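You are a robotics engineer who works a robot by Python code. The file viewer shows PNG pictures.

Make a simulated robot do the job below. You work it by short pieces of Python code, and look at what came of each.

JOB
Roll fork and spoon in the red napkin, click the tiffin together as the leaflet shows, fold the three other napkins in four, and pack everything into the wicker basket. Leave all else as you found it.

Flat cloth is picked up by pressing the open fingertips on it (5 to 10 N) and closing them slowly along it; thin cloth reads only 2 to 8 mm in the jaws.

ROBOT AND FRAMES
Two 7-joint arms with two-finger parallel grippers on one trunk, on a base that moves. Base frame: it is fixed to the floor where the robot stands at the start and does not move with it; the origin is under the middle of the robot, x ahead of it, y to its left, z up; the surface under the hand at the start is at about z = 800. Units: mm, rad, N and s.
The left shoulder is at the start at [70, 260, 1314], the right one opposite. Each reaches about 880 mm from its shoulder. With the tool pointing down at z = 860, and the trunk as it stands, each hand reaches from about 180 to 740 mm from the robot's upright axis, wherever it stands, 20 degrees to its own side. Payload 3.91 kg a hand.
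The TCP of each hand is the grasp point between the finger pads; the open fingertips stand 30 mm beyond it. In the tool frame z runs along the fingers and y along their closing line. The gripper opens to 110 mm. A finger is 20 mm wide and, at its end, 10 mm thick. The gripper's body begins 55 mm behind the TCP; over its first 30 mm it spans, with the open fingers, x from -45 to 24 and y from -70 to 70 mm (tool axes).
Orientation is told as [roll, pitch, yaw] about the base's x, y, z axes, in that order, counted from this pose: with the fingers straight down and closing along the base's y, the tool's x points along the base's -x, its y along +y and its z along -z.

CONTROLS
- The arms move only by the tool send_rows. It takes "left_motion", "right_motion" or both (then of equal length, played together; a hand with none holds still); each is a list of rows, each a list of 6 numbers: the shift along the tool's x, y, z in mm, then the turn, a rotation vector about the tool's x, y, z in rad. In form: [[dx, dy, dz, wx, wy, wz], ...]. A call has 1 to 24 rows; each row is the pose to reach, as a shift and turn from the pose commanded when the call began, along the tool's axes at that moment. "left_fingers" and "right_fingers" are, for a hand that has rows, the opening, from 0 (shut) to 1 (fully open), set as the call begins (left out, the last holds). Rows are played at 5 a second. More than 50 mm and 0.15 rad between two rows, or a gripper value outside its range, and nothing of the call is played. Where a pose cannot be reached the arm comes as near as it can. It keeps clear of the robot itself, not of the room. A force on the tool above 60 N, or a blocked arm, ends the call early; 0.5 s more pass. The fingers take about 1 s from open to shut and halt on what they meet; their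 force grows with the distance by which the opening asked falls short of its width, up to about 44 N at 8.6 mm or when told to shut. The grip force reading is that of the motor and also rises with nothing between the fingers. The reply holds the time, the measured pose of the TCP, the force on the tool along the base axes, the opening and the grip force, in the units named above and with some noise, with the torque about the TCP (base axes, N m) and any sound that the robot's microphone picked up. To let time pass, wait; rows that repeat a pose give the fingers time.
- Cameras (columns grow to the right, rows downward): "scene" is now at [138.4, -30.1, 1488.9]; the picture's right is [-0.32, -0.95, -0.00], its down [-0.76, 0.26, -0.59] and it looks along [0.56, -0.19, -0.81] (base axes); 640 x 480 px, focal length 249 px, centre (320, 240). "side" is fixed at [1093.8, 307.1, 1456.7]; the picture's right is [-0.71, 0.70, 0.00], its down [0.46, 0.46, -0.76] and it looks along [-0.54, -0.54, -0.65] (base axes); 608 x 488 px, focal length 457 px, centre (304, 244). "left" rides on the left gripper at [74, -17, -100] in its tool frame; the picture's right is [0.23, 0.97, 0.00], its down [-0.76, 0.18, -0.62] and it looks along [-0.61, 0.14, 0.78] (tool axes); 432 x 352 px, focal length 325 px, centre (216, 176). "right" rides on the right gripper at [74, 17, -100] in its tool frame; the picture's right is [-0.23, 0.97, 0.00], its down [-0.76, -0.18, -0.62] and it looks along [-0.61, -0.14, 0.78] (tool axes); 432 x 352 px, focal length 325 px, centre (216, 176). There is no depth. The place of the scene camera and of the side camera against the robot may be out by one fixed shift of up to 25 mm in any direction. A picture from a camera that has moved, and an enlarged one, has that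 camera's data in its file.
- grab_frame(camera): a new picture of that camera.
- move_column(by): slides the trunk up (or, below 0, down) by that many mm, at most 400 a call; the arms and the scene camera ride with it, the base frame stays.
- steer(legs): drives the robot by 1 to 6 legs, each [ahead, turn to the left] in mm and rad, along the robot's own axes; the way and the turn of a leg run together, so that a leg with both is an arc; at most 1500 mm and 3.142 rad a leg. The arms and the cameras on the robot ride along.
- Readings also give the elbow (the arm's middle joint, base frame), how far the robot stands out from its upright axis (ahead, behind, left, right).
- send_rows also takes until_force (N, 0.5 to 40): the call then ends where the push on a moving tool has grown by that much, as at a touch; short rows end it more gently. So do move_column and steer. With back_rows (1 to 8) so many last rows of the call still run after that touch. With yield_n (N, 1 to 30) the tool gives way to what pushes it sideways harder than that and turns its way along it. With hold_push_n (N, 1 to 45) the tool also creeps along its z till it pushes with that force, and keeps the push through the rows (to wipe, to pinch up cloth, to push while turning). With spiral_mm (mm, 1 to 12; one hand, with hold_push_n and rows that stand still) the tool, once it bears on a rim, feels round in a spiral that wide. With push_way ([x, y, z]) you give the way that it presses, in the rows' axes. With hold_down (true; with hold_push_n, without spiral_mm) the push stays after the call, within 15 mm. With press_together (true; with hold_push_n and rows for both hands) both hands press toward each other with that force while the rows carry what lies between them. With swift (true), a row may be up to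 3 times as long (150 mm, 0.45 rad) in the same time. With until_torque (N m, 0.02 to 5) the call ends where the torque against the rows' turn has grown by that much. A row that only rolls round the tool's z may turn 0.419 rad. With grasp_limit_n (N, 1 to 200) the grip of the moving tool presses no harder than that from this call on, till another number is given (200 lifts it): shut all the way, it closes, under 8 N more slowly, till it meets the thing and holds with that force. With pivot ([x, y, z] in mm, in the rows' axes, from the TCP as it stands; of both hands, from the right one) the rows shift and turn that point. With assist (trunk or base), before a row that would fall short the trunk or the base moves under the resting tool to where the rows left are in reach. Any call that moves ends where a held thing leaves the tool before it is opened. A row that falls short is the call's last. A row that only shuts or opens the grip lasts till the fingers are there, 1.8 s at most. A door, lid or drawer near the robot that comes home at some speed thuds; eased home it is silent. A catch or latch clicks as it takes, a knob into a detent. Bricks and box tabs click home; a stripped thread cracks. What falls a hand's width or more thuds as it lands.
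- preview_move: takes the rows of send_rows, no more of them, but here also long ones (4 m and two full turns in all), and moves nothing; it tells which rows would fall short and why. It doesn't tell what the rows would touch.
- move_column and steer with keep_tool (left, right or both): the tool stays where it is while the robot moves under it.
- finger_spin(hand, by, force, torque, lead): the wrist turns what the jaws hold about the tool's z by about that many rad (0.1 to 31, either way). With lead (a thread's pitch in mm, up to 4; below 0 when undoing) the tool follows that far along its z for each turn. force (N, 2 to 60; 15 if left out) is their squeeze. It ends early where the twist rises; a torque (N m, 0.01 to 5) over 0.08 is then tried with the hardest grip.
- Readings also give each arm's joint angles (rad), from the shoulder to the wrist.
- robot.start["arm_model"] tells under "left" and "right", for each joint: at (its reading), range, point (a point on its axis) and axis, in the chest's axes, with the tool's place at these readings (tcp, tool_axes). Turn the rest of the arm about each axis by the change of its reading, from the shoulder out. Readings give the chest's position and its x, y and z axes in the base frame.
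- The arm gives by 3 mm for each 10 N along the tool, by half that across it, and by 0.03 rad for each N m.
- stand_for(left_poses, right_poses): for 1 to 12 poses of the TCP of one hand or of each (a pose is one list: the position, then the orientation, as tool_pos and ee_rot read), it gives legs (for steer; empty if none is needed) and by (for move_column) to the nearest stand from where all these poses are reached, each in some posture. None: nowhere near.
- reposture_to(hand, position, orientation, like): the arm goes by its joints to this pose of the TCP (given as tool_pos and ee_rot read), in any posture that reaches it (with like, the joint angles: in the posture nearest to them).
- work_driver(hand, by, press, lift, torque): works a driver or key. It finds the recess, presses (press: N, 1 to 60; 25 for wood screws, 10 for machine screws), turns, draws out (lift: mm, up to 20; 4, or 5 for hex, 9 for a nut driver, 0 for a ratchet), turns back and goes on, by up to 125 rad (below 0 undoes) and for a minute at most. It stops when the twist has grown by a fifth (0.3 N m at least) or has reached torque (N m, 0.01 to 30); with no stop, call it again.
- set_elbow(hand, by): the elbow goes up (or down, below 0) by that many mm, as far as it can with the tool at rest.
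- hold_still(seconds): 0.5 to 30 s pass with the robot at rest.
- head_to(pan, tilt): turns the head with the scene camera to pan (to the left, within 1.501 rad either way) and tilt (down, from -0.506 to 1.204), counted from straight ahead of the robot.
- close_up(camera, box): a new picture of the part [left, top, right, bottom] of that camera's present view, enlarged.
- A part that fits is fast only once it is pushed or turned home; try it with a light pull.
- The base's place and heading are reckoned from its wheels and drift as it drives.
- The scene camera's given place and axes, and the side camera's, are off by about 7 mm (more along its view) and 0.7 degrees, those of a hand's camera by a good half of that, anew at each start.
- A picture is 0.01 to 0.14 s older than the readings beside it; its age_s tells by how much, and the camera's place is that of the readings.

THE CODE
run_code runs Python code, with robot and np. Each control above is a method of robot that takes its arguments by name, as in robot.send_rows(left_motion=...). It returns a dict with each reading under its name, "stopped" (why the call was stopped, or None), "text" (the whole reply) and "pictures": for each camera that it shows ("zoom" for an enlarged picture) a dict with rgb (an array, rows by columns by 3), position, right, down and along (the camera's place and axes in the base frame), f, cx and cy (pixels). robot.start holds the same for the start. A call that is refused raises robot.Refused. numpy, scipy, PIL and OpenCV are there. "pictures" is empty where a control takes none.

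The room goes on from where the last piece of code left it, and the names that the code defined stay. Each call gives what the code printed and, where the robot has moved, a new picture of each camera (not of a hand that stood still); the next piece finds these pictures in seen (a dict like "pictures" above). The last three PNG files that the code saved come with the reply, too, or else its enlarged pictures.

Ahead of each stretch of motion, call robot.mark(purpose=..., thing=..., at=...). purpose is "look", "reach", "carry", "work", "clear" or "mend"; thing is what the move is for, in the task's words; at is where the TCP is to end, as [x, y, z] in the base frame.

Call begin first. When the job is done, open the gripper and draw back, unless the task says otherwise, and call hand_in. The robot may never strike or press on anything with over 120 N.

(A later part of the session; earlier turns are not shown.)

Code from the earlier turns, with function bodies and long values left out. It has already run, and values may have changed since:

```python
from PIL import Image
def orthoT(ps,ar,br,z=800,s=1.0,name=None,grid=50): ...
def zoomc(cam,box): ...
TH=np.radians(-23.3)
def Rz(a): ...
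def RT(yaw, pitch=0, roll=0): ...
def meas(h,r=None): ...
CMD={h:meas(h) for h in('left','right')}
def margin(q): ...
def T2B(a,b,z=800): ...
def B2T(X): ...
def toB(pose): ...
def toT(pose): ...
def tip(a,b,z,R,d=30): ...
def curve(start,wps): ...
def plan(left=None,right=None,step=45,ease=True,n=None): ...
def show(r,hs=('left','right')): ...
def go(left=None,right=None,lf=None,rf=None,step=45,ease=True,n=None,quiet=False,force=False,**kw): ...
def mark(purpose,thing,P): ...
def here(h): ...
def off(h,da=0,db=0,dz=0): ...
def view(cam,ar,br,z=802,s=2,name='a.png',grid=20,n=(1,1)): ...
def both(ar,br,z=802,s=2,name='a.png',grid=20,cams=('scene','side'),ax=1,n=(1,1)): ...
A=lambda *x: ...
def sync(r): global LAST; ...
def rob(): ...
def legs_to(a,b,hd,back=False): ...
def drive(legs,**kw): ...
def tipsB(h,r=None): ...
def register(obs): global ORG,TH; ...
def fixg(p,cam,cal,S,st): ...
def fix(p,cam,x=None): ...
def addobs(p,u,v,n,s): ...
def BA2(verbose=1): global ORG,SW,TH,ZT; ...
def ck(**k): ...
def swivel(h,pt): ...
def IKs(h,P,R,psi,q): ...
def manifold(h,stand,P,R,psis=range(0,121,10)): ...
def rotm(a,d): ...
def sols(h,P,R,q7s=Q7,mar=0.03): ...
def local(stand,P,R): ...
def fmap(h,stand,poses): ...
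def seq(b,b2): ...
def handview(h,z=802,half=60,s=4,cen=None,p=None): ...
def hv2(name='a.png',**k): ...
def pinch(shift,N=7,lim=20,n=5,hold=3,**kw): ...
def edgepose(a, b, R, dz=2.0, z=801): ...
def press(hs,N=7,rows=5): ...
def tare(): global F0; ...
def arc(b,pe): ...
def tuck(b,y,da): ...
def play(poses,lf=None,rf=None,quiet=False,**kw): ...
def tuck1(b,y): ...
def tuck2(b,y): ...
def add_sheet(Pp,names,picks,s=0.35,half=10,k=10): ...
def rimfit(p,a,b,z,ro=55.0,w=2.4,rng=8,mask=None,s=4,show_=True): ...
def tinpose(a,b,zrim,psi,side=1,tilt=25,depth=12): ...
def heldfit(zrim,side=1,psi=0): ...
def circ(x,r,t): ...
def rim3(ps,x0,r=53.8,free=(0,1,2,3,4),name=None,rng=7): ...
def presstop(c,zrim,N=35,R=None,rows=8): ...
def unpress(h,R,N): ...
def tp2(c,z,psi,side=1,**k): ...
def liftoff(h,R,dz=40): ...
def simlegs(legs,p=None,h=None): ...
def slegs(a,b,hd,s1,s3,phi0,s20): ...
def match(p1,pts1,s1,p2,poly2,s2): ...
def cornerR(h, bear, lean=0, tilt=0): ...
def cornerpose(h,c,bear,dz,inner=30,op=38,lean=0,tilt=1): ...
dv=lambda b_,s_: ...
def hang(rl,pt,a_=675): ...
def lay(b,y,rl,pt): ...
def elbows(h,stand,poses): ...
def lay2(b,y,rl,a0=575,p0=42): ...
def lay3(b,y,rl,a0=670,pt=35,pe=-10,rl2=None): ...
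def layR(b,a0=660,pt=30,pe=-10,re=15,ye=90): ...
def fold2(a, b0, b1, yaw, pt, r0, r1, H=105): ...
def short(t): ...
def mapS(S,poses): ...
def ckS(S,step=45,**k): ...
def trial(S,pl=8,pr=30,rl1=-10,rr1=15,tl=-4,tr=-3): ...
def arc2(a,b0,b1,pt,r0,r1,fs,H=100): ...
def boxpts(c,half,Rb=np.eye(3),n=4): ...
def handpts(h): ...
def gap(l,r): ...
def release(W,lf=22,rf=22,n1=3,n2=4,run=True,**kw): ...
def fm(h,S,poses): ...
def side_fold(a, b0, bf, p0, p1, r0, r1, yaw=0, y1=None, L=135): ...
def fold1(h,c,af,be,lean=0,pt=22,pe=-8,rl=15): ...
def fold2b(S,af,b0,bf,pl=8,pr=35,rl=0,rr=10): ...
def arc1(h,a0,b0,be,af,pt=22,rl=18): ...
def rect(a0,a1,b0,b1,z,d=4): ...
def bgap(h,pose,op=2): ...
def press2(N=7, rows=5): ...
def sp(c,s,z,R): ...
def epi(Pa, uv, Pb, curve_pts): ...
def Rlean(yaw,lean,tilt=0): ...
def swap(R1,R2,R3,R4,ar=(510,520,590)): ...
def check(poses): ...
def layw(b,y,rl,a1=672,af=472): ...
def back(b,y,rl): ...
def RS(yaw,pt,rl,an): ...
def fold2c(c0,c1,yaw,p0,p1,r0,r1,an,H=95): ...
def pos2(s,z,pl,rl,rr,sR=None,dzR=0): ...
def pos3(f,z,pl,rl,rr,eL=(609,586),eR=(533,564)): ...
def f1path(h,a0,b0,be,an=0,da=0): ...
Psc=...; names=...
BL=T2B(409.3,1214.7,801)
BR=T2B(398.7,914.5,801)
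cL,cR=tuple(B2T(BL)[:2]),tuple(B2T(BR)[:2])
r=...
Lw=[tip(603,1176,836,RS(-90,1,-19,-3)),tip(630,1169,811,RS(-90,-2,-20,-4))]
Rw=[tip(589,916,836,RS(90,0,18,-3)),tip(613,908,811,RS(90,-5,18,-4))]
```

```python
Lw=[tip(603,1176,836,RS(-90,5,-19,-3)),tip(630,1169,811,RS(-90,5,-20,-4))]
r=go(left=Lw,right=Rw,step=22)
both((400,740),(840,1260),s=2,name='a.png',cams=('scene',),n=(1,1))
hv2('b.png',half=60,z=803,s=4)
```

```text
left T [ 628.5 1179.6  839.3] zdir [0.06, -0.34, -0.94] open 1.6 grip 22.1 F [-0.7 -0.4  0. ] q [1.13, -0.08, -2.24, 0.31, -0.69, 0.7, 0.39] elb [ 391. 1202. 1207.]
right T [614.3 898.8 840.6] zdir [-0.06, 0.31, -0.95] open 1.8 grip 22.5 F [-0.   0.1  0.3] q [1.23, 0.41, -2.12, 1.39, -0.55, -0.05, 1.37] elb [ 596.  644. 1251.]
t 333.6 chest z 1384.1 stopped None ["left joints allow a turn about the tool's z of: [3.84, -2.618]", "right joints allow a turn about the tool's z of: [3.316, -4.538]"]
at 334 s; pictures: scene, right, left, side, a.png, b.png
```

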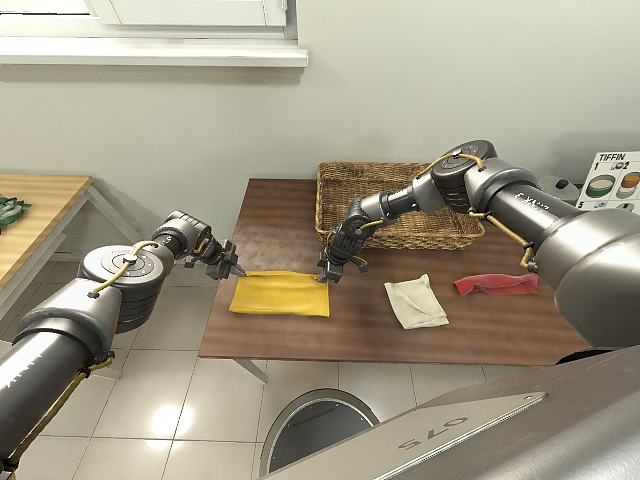

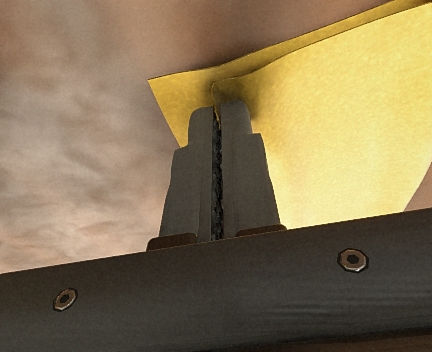

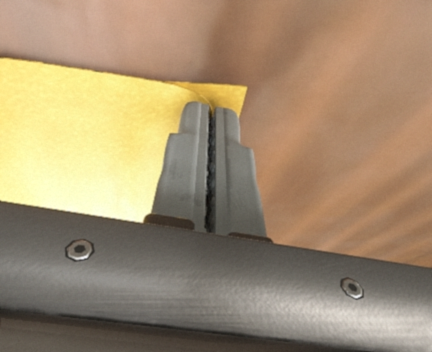

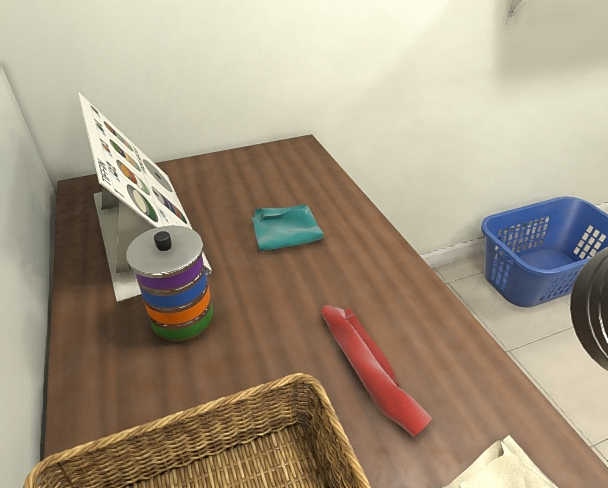

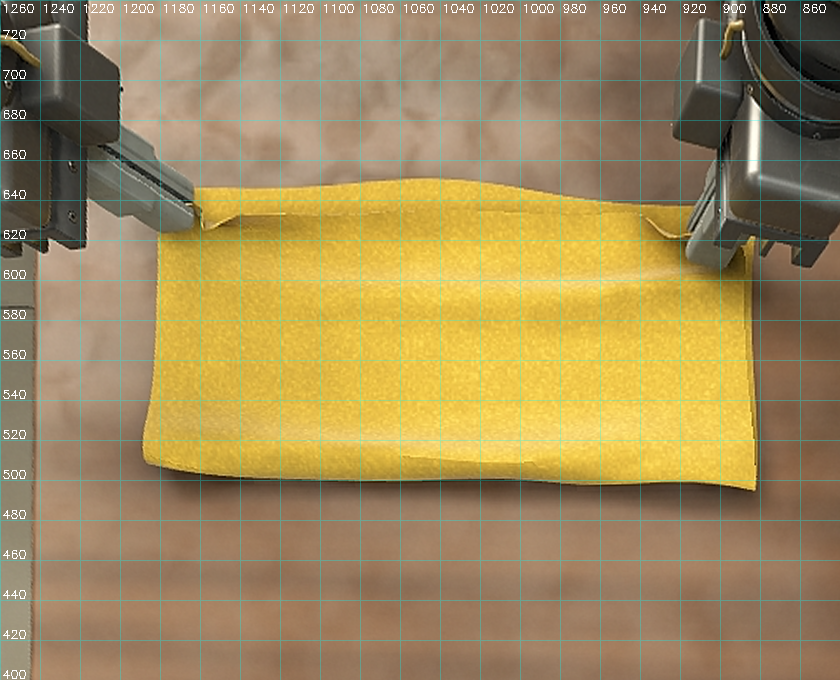

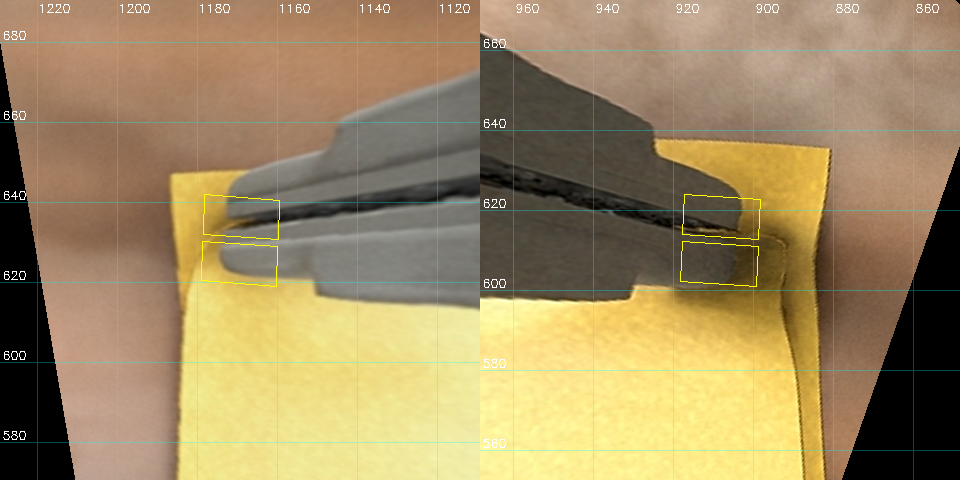

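```python
W=dict(left=[tip(638,1170,812,RS(-90,8,-20,-4)),tip(650,1171,820,RS(-90,13,-20,-4)),tip(642,1162,858,RT(-82,16,-16))],right=[tip(622,906,812,RS(90,-2,18,-4)),tip(634,903,820,RS(90,3,18,-4)),tip(634,898,858,RT(98,5,12))])
print([bgap('right',x,20) for x in W['right']])
mark('clear','yellow napkin',W['right'][-1][0])
r=release(W,20,20,quiet=True)
ang=-1.5;RR=RS(180,0,4,ang);RL=RS(0,35,3,ang)
Rw=[tip(626,894,856,RT(138,2,8)),tip(618,891,848,RR)];Lw=[tip(565,1030,866,RT(-42,28,-6)),edgepose(514,888,RL,45)]
ps=plan(left=Lw,right=Rw);g_=[gap(l,r) for l,r in zip(ps['left'],ps['right'])];print(min(g_),g_[-1],min(bgap('right',toT(x),40) for x in ps['right']),bgap('right',tip(618,891,801,RR),40))
mark('reach','yellow napkin',Rw[-1][0])
if r and min(g_)>25: r=go(left=Lw,right=Rw,lf=34,rf=40)
hv2('b.png',half=60,z=804,s=4)
both((400,740),(840,1260),s=2,name='a.png',cams=('scene',),n=(1,1))
```

```text
[33, 30, 47]
OK [234.7, 235.5, 236.2, 238.8, 233.3, 225.6, 214.9]
60.9 64.4 47 27
left T [505.  886.4 876.6] zdir [0.57, 0.03, -0.82] open 33.6 grip 0.0 F [ 0.6 -0.3  1. ] q [0.69, -0.07, -1.63, 1.47, -0.43, -1.34, 1.72] elb [ 304. 1166. 1095.]
right T [618.7 888.1 878.1] zdir [0.01, 0.07, -1.0] open 39.8 grip 0.1 F [-0.5 -0.   0.2] q [1.38, 0.3, -2.19, 1.46, -0.81, -0.12, -0.01] elb [ 607.  692. 1296.]
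t 339.6 chest z 1384.8 stopped None ["left joints allow a turn about the tool's z of: [2.443, -2.443]", "right joints allow a turn about the tool's z of: [3.316, -3.142]"]
at 340 s; pictures: scene, right, left, side, b.png, a.png
```

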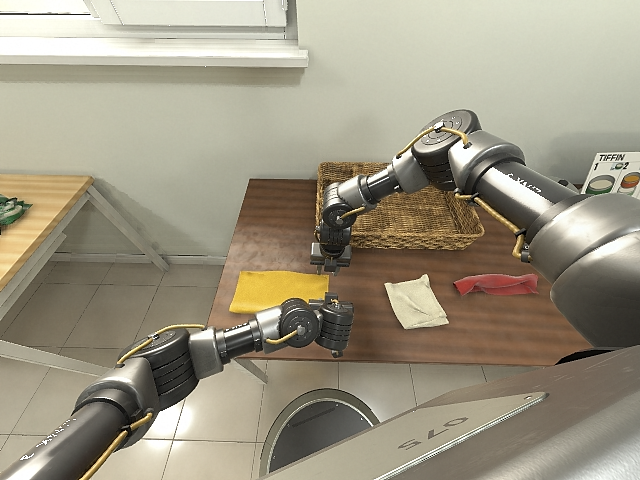

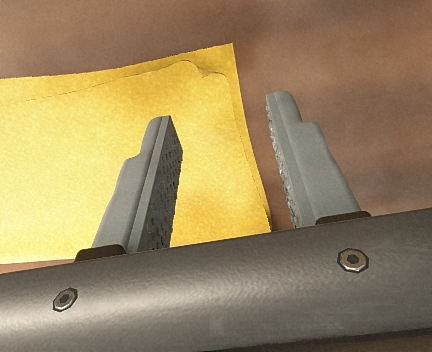

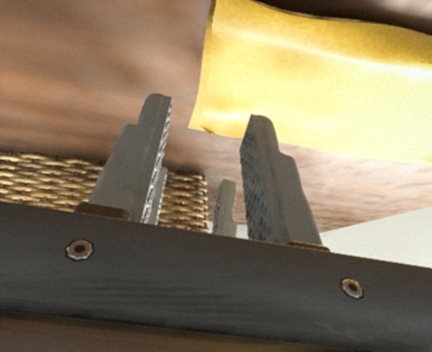

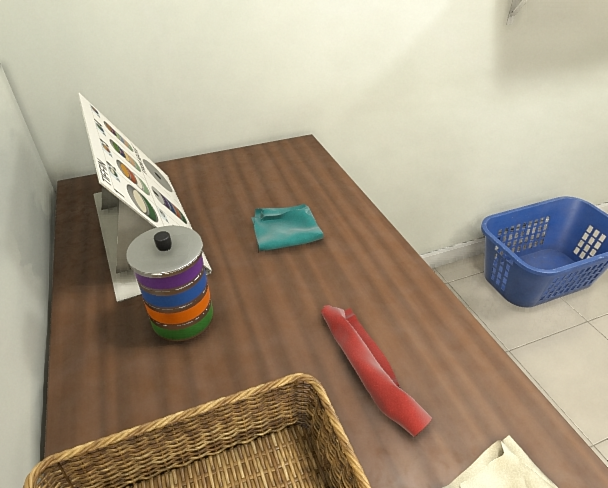

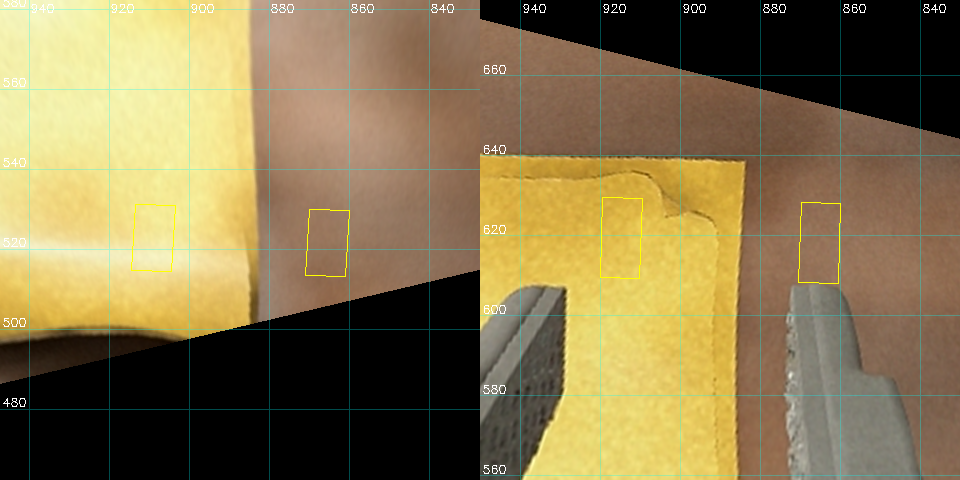

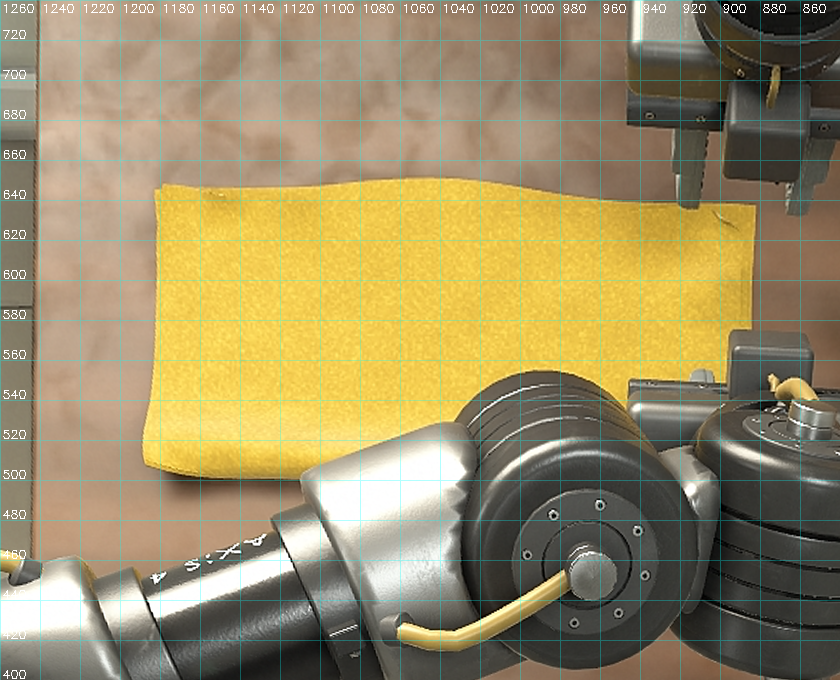

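```python
tare();RR=RS(180,0,3,ang)
Rw=[tip(615,896,820,RR),tip(615,896,803.5,RR)];Lw=[edgepose(514,892,RL,18),edgepose(514,892,RL,3)]
mark('reach','yellow napkin',Rw[-1][0])
r=go(left=Lw,right=Rw,lf=31,rf=33,step=20,quiet=True)
r=press2(7)
hv2('a.png',half=45,z=803,s=6)
```

```text
left T [506.7 891.1 831.5] zdir [0.57, 0.03, -0.82] open 30.4 grip 0.0 F [-3.   1.2  6.8] q [0.72, -0.09, -1.77, 1.33, -0.31, -1.21, 1.74] elb [ 310. 1160. 1098.]
right T [614.7 893.9 831.3] zdir [0.01, 0.05, -1.0] open 32.8 grip 0.2 F [-0.1 -0.4  7.4] q [1.25, 0.25, -2.15, 1.3, -0.81, -0.13, -0.1] elb [ 591.  705. 1251.]
t 342.0 chest z 1384.1 stopped None ["left joints allow a turn about the tool's z of: [1.745, -1.92]", "right joints allow a turn about the tool's z of: [6.283, -3.142]"]
{'left': [0.03, 0.21, -0.01], 'right': [-0.19, -0.03, -0.01]}
at 342 s; pictures: scene, right, left, side, a.png
```

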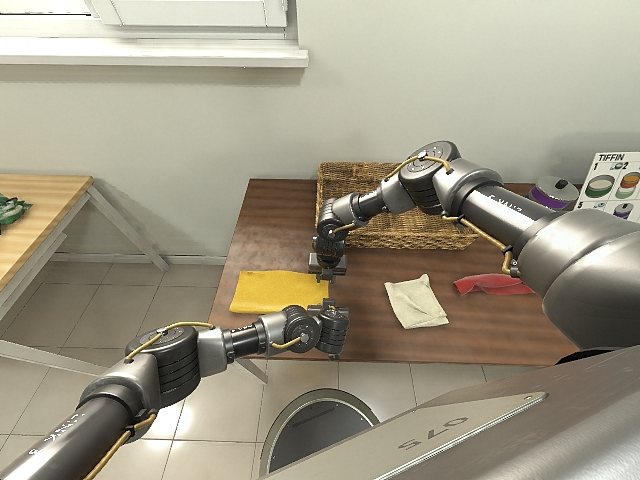

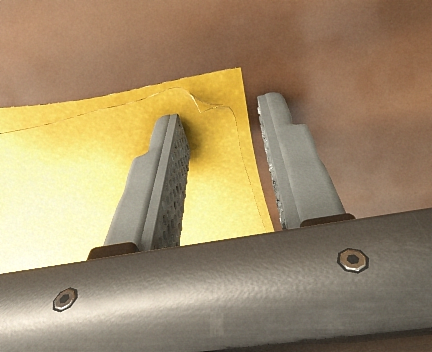

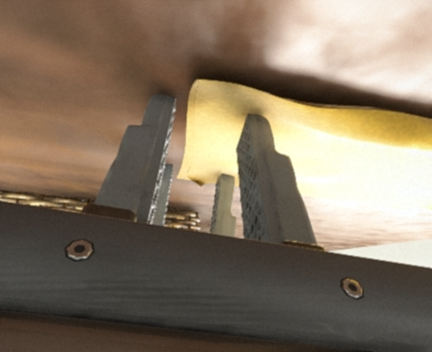

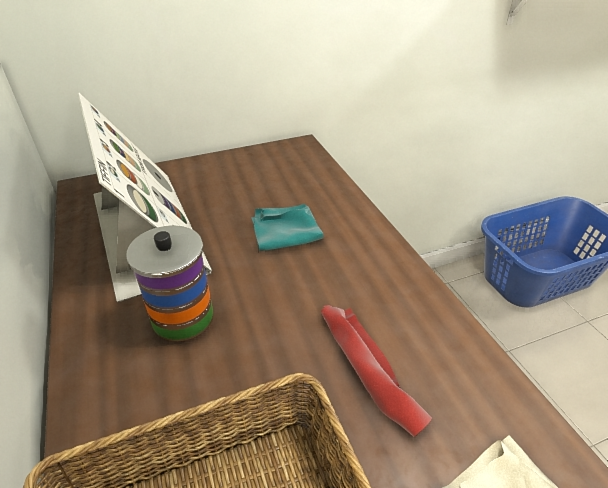

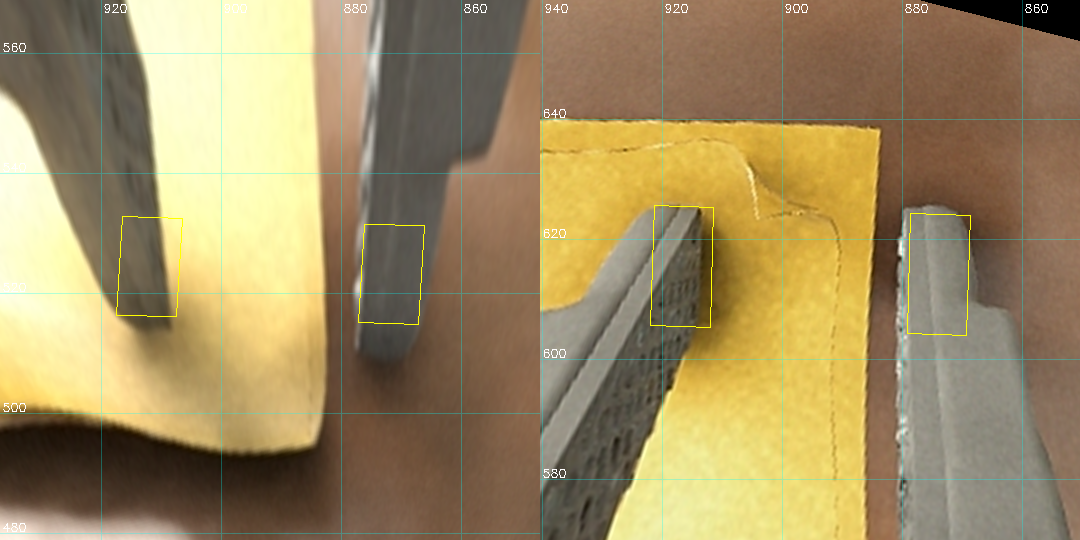

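```python
mark('work','yellow napkin',off('right',0,15)[0])
r=pinch({'left':(0.4,14),'right':(0.4,15)},7,lim=40,n=5,hold=3)
Image.fromarray(np.hstack([zoomc('left',[120,20,320,183])['rgb'],zoomc('right',[120,20,320,183])['rgb']])).resize((1728,704)).save('a.png')
```

```text
left T [509.5 903.9 831.8] zdir [0.58, 0.03, -0.82] open 1.8 grip 44.0 F [ 0.4 -2.   7.6] q [0.73, -0.06, -1.78, 1.36, -0.3, -1.2, 1.74] elb [ 310. 1172. 1100.]
right T [614.6 908.9 832.2] zdir [0.0, 0.05, -1.0] open 2.0 grip 44.1 F [-1.6 -0.9  7.5] q [1.25, 0.21, -2.14, 1.26, -0.83, -0.12, -0.1] elb [ 588.  719. 1249.]
t 344.0 chest z 1384.0 stopped None ["left joints allow a turn about the tool's z of: [1.92, -2.269]", "right joints allow a turn about the tool's z of: [6.109, -3.142]"]
at 344 s; pictures: scene, right, left, side, a.png
```

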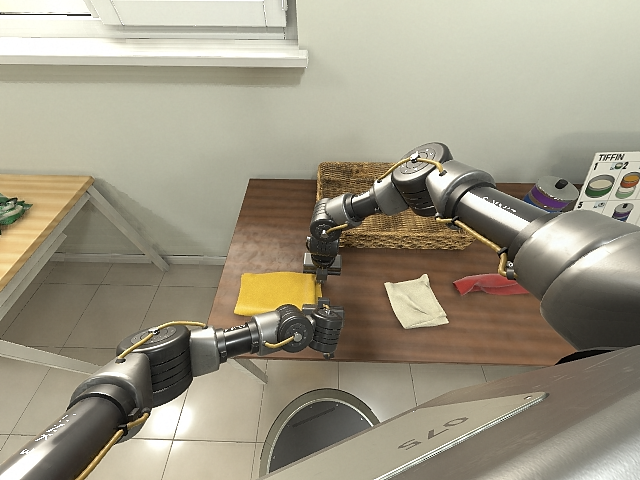

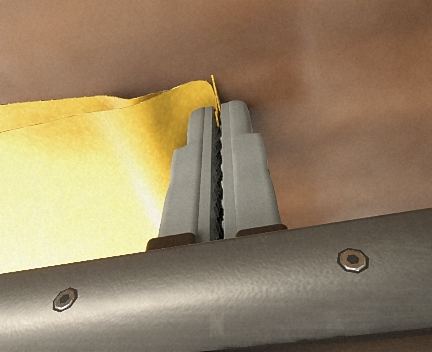

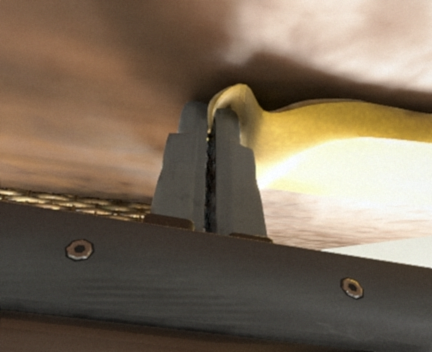

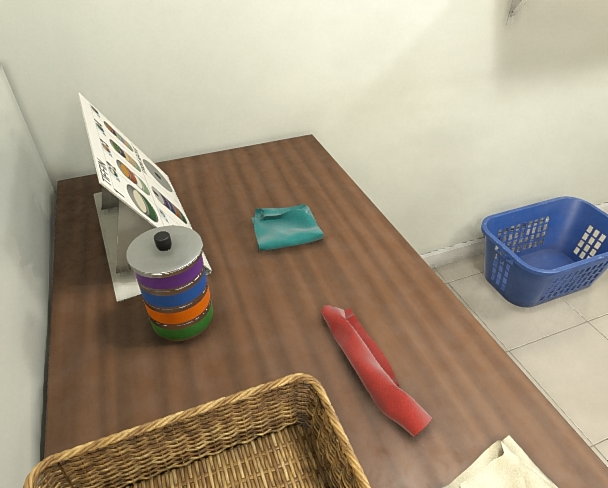

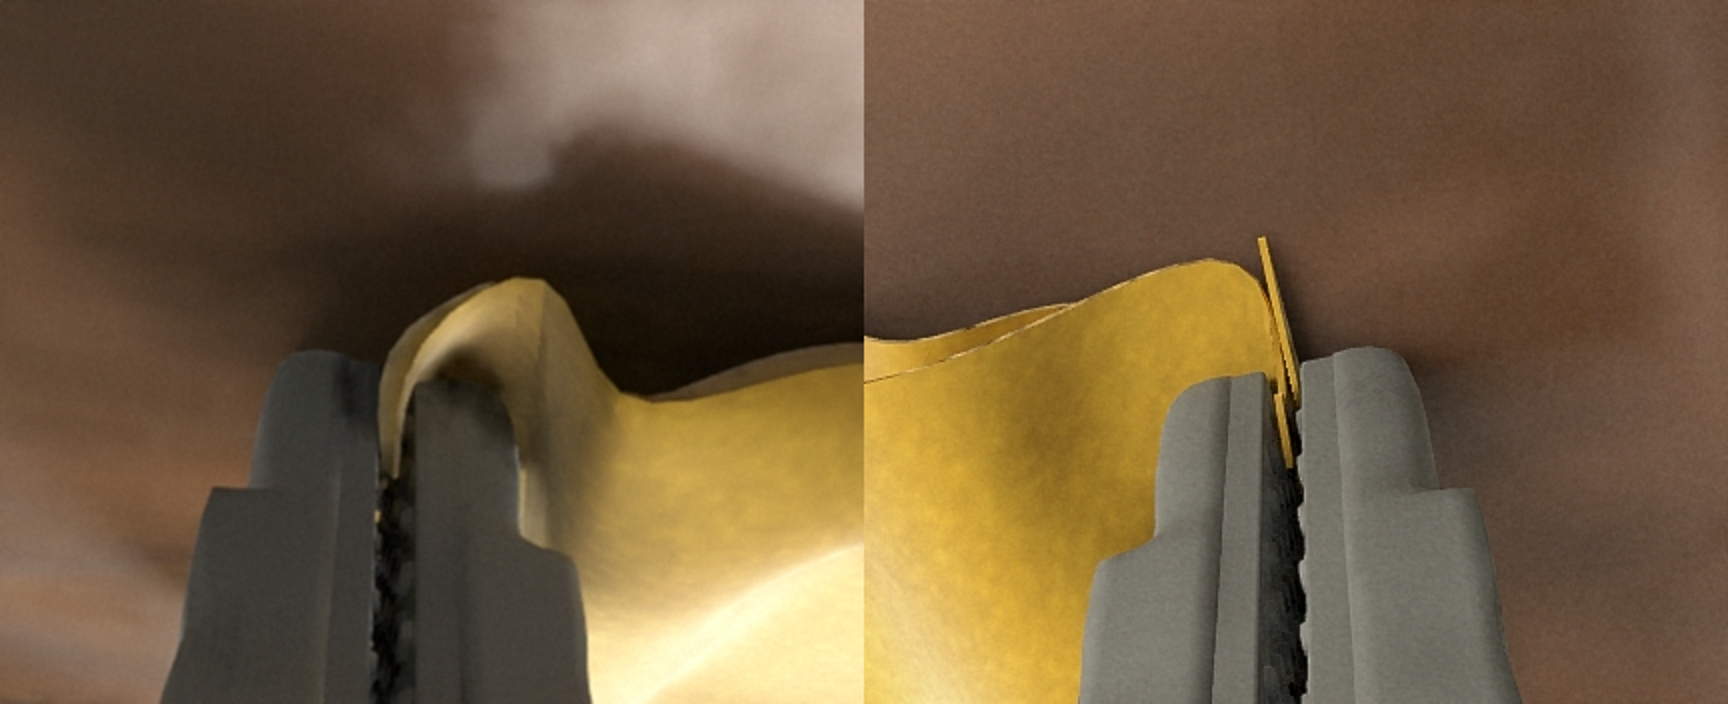

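```python
import inspect
print(CMD)
print(meas('left'),meas('right'))
```

```text
{'left': (array([813.7, 618.6, 831.8]), array([[-0.7,  0.4,  0.5],
       [ 0.4,  0.9, -0.2],
       [-0.6,  0.1, -0.8]])), 'right': (array([911.4, 579.7, 832.2]), array([[ 0.9, -0.4,  0. ],
       [-0.4, -0.9,  0. ],
       [ 0. , -0.1, -1. ]]))}
(array([813.7, 618.6, 831.8]), array([[-0.7,  0.4,  0.5],
       [ 0.4,  0.9, -0.2],
       [-0.6,  0.1, -0.8]])) (array([911.4, 579.7, 832.2]), array([[ 0.9, -0.4,  0. ],
       [-0.4, -0.9,  0. ],
       [ 0. , -0.1, -1. ]]))
at 344 s; pictures: none, as the robot has not moved
```

```python
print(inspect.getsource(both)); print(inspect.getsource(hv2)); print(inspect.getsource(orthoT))
both((440,720),(820,1260),801,2.0,'a.png',('scene','side'))
ang=-1.5
u=A(np.sin(np.radians(1.5)),np.cos(np.radians(1.5)),0)
def tipof(h,m=None):
    p,R=toT(m or meas(h));return p+30*R[:,2]
P0={h:tipof(h) for h in CMD};print(P0)
```

```text
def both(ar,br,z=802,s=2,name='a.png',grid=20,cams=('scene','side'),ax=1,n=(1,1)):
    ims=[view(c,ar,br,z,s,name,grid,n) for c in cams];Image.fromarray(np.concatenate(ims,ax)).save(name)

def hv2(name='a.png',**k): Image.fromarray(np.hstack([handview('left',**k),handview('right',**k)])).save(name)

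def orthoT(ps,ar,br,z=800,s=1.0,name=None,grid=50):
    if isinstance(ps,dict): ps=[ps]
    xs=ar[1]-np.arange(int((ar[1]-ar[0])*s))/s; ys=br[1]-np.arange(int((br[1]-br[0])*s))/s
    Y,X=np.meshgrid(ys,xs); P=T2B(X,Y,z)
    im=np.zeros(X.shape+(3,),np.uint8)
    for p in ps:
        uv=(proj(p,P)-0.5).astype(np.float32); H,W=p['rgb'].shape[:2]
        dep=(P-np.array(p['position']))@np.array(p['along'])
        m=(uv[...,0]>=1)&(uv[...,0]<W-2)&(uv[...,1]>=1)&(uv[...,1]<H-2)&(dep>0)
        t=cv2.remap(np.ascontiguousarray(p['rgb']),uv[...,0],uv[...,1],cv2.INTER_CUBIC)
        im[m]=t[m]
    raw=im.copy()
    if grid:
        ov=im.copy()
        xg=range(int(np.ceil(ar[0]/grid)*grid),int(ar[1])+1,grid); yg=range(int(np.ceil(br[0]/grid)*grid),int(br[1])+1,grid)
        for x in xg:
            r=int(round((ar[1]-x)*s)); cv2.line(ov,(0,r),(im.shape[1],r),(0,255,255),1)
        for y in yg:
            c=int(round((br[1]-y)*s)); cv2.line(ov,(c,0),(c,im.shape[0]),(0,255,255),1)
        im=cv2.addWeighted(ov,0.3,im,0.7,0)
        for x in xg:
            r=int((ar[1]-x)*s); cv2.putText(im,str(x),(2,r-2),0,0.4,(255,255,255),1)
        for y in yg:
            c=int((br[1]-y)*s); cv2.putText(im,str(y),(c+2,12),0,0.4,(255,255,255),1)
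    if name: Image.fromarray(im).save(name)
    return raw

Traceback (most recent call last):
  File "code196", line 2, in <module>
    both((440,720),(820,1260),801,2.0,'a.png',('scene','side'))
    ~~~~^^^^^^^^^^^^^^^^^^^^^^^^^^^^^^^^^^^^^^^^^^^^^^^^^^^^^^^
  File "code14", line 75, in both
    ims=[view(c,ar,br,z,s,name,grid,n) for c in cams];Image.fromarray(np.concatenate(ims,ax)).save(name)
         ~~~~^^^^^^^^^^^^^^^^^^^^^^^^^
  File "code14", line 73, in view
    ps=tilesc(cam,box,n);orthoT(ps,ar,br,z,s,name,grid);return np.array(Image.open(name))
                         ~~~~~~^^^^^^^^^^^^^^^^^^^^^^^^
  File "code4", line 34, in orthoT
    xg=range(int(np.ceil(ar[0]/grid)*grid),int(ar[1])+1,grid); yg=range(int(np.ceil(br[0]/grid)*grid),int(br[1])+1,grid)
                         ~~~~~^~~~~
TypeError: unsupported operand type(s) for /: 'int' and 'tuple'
at 344 s; pictures: 1380_zoom.png
```

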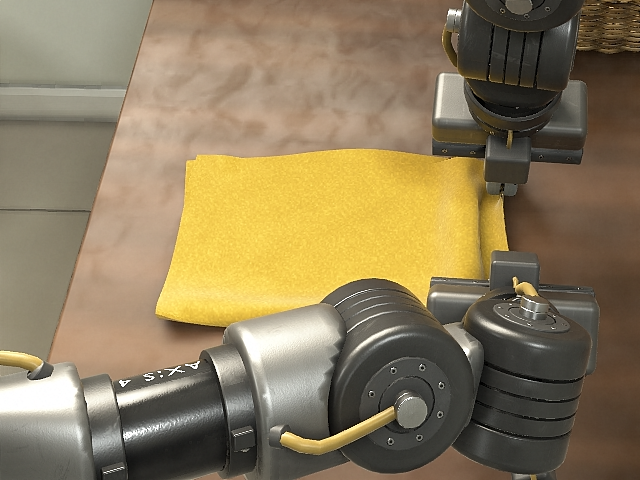

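```python
both((440,720),(820,1260),801,1.6,'a.png',cams=('scene','side'),ax=0)
ang=-1.5
u=A(np.sin(np.radians(1.5)),np.cos(np.radians(1.5)),0)
def tipof(h,m=None):
    p,R=toT(m or meas(h));return p+30*R[:,2]
P0={h:tipof(h) for h in CMD};print(P0)
```

```text
Traceback (most recent call last):
  File "code14", line 73, in view
    ps=tilesc(cam,box,n);orthoT(ps,ar,br,z,s,name,grid);return np.array(Image.open(name))
  File "code9", line 6, in tilesc
    def tilesc(cam,box,n): return [fix(p,cam) for p in tiles(cam,box,n)]
                                                       ~~~~~^^^^^^^^^^^
  File "code4", line 10, in tiles
    out.append(zoom(cam,[int(round(x)) for x in bx]))
               ~~~~^^^^^^^^^^^^^^^^^^^^^^^^^^^^^^^^^
  File "code2", line 20, in zoom
    return robot.close_up(camera=cam,box=box)['pictures']['zoom']
           ~~~~~~~~~~~~~~^^^^^^^^^^^^^^^^^^^^
Refused: 666 is not a number from 0 to 488
at 344 s; pictures: a.png
```

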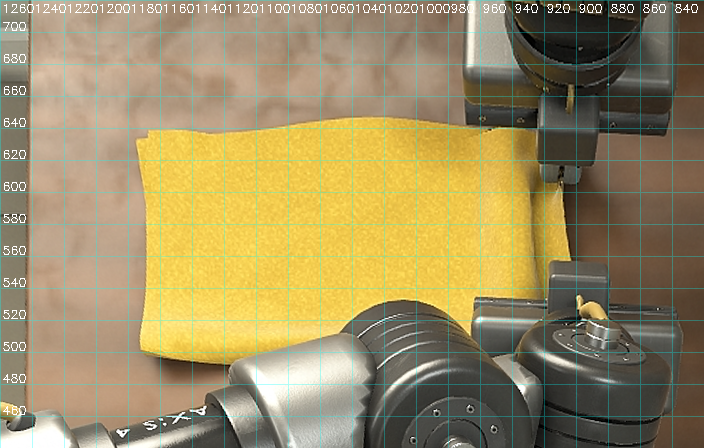

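```python
ang=-1.5
def tipof(h,m=None):
    p,R=toT(m or meas(h));return p+30*R[:,2]
P0={h:tipof(h) for h in CMD};print(P0)
RL=RS(0,35,3,ang);RR=RS(180,0,3,ang)
c_save=dict(CMD)
CMD['left']=(meas('left')[0]-A(0,0,2),Rz(TH)@RL);CMD['right']=(meas('right')[0]-A(0,0,2),Rz(TH)@RR)
P1={'left':A(P0['left'][0]+3.5,1158,0),'right':A(P0['right'][0]+1.5,1159,0)}
def wpY(f,z):
    g=min(1,f/0.9)
    Rl=RS(0,35+4*g,3-21*g,ang*(1-g));Rr=RS(180,8*g,3+15*g,ang*(1-g))
    pl=P0['left']+(P1['left']-P0['left'])*f;pr=P0['right']+(P1['right']-P0['right'])*f
    return tip(pl[0],pl[1],800+z+6,Rl),tip(pr[0],pr[1],800+z,Rr)
arc=[wpY(*x) for x in [(.06,30),(.18,66),(.33,88),(.52,90),(.78,55),(1,14)]]
print([gap(l,r) for l,r in arc])
print(check(plan(left=[x[0] for x in arc],right=[x[1] for x in arc],step=25))[:600])
```

```text
{'left': array([526.9, 904.7, 807.3]), 'right': array([614.7, 910.4, 802.2])}
[55.6, 54.3, 52.6, 50.4, 48.3, 49.8]
every row is in reach
at 344 s; pictures: scene, side
```

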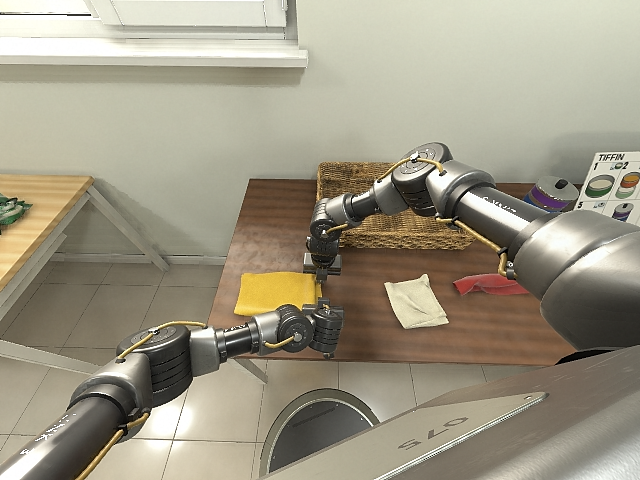

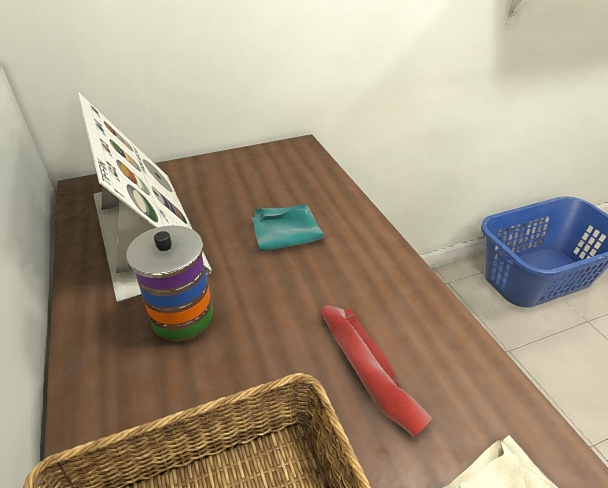

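```python
mark('work','yellow napkin',(570,1150,845))
r=go(left=[x[0] for x in arc[:5]],right=[x[1] for x in arc[:5]],step=25)
both((440,720),(920,1260),801,2.0,'a.png',cams=('scene',))
hv2('b.png')
```

```text
left T [ 510.9 1109.9  882.6] zdir [0.62, -0.21, -0.76] open 1.8 grip 44.0 F [ 0.3 -0.9  1. ] q [0.69, 0.56, -1.47, 1.76, -0.24, -0.77, 1.59] elb [ 205. 1376. 1126.]
right T [ 612.8 1095.5  883.2] zdir [0.12, 0.28, -0.95] open 2.0 grip 43.9 F [-0.6  0.1 -0.3] q [1.26, -0.08, -2.04, 1.02, -0.75, -0.15, -0.07] elb [ 553.  823. 1257.]
t 347.0 chest z 1384.6 stopped None ["left joints allow a turn about the tool's z of: [5.236, -2.618]", "right joints allow a turn about the tool's z of: [4.712, -3.316]"]
at 347 s; pictures: scene, right, left, side, a.png, b.png
```

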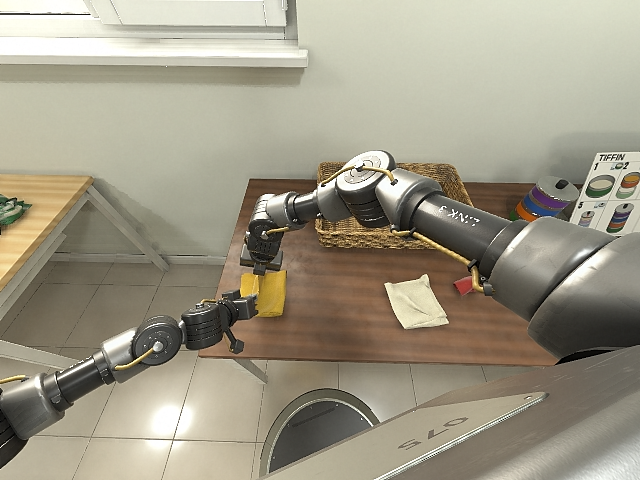

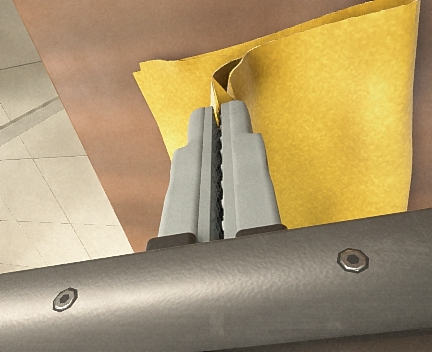

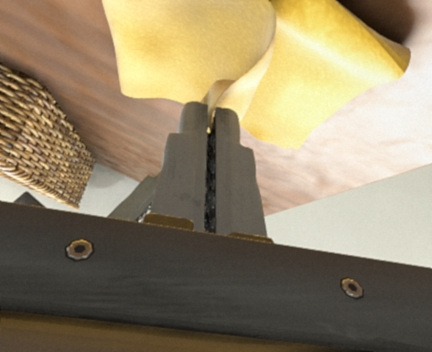

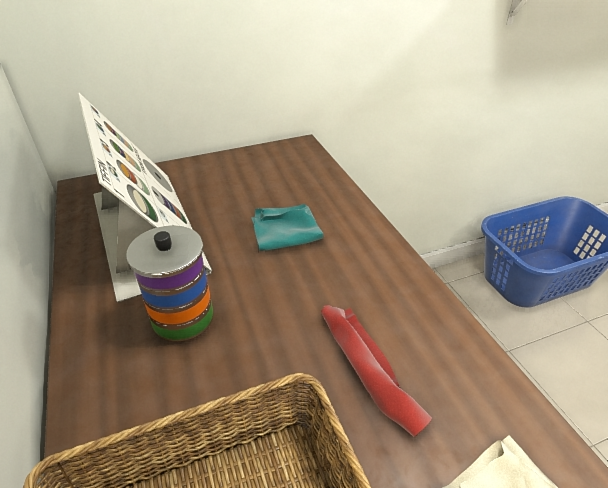

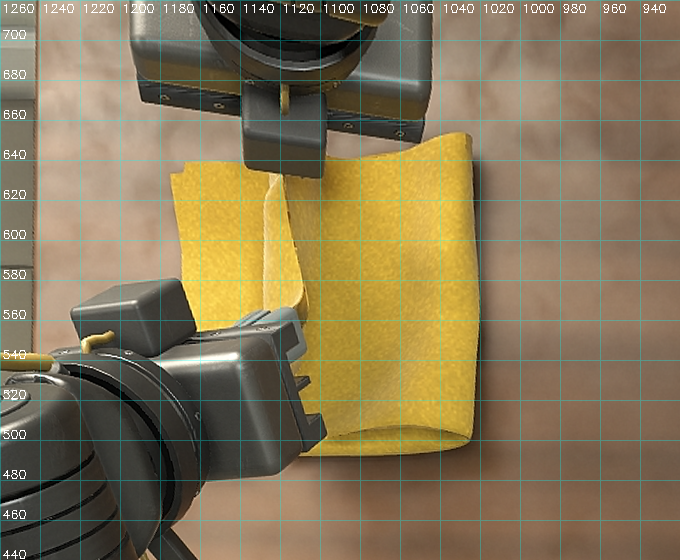

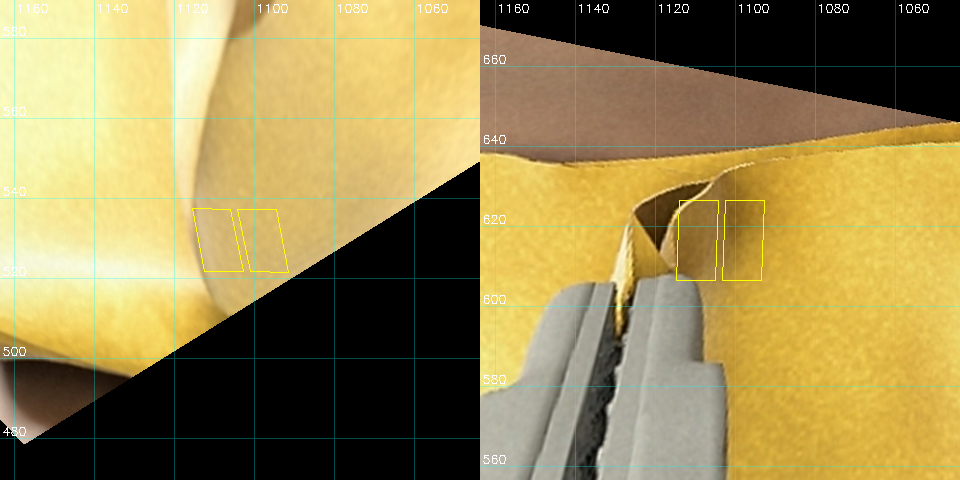

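```python
P1={'left':A(P0['left'][0]+2.5,1152,0),'right':A(P0['right'][0]+1.5,1152,0)}
e=[wpY(.93,30),wpY(1,14)]
r=go(left=[x[0] for x in e],right=[x[1] for x in e],step=22)
both((440,720),(960,1260),805,2.0,'a.png',cams=('scene',))
hv2('b.png')
```

```text
left T [ 510.6 1159.   842.1] zdir [0.63, -0.24, -0.74] open 1.8 grip 44.0 F [ 0.7 -0.4  1.9] q [0.64, 0.61, -1.46, 1.61, -0.15, -0.54, 1.51] elb [ 181. 1386. 1124.]
right T [ 612.  1143.2  842. ] zdir [0.14, 0.31, -0.94] open 2.0 grip 43.9 F [-1.1  0.3  0.9] q [1.12, -0.29, -2.1, 0.56, -0.66, 0.01, -0.2] elb [ 490.  881. 1217.]
t 348.5 chest z 1384.6 stopped None ["left joints allow a turn about the tool's z of: [5.061, -2.618]", "right joints allow a turn about the tool's z of: [4.189, -3.142]"]
at 350 s; pictures: scene, right, left, side, a.png, b.png
```

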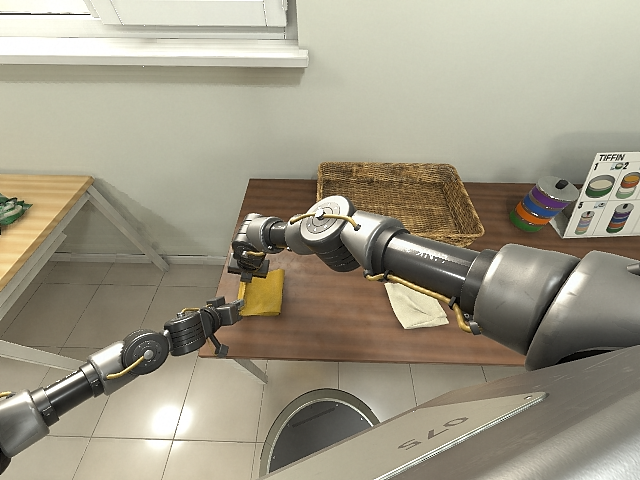

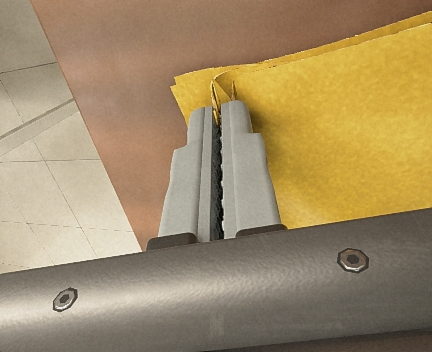

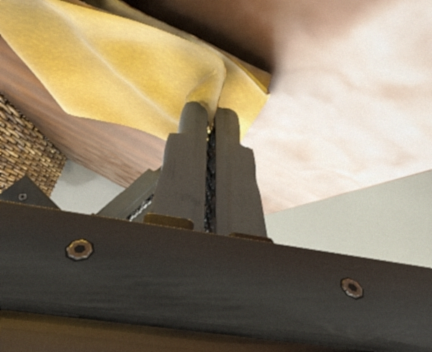

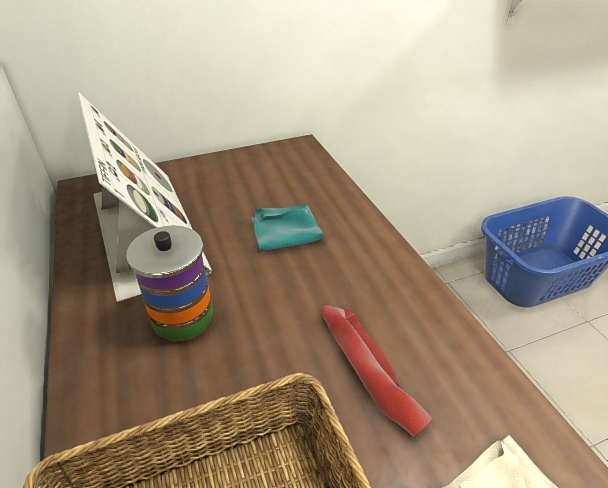

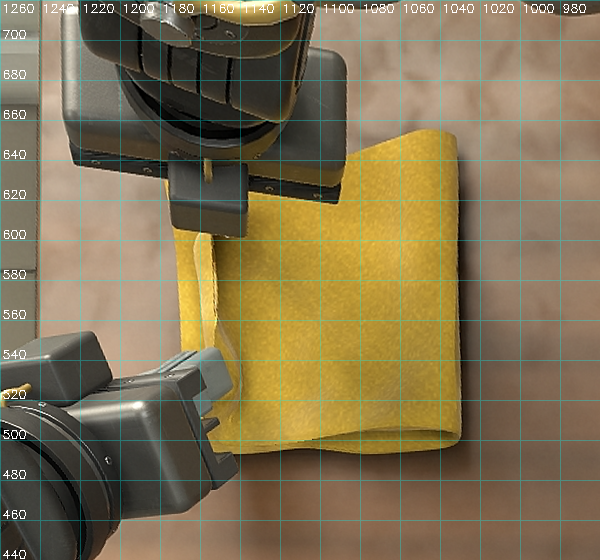

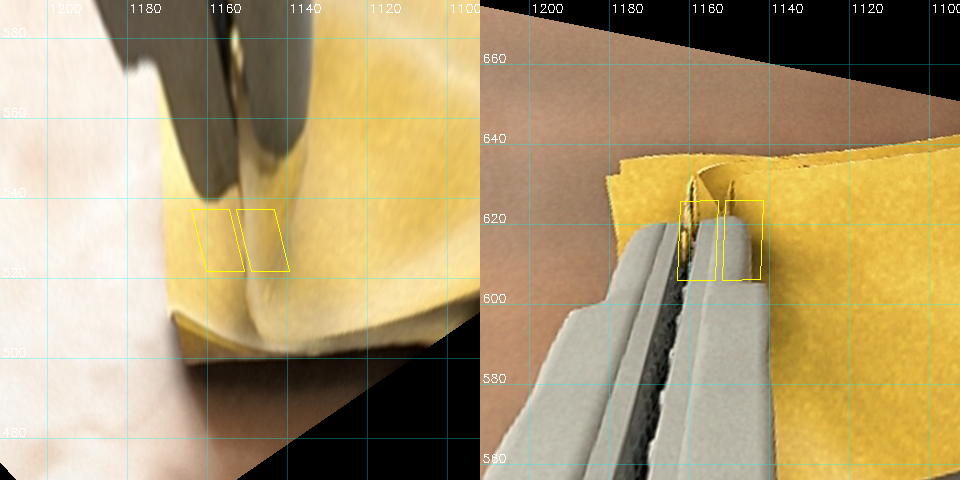

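```python
W={h:[off(h,0,9,0),off(h,0,30,2),off(h,0,40,26)] for h in CMD}
release(W,run=False)
```

```text
r:4, 5, 6, 7 the arm would meet the robot 9.0 [50.8, 50.8, 50.8, 50.8, 50.8, 50.8, 50.8]
at 350 s; pictures: scene, side
```

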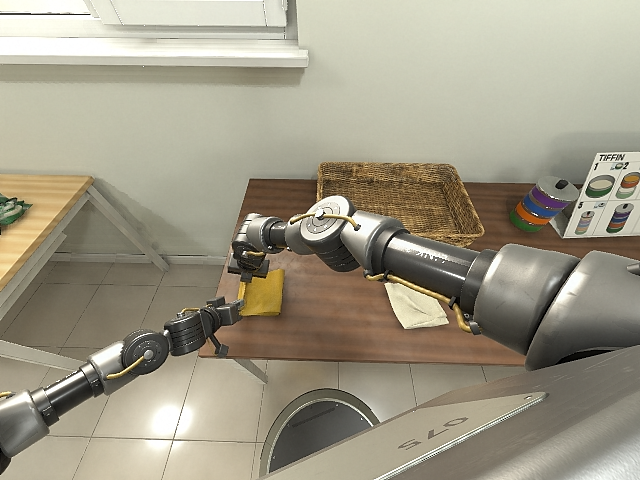

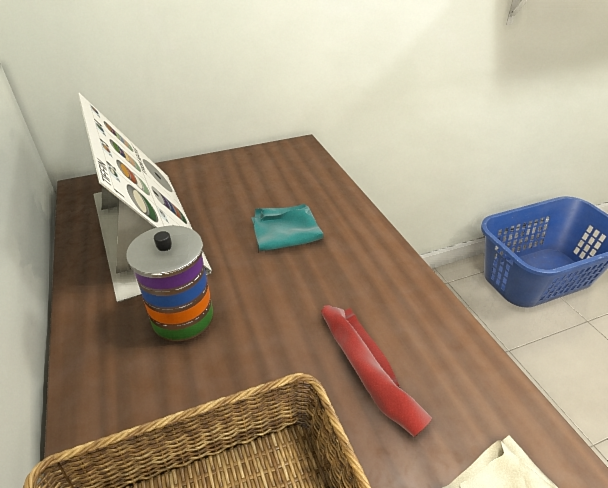

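```python
tr=tipof('right',CMD['right']);print(tr)
W['right']=[tip(tr[0],tr[1]+9,tr[2]+1,RS(180,8,21,0)),tip(tr[0],tr[1]+30,tr[2]+4,RS(180,8,28,0)),tip(tr[0],tr[1]+36,tr[2]+30,RS(180,8,30,0))]
release(W,run=False)
```

```text
[ 616.2 1152.3  813.7]
OK [51.6, 52.3, 53.1, 56.5, 58.2, 58.3, 59.0]
at 350 s; pictures: scene, side
```

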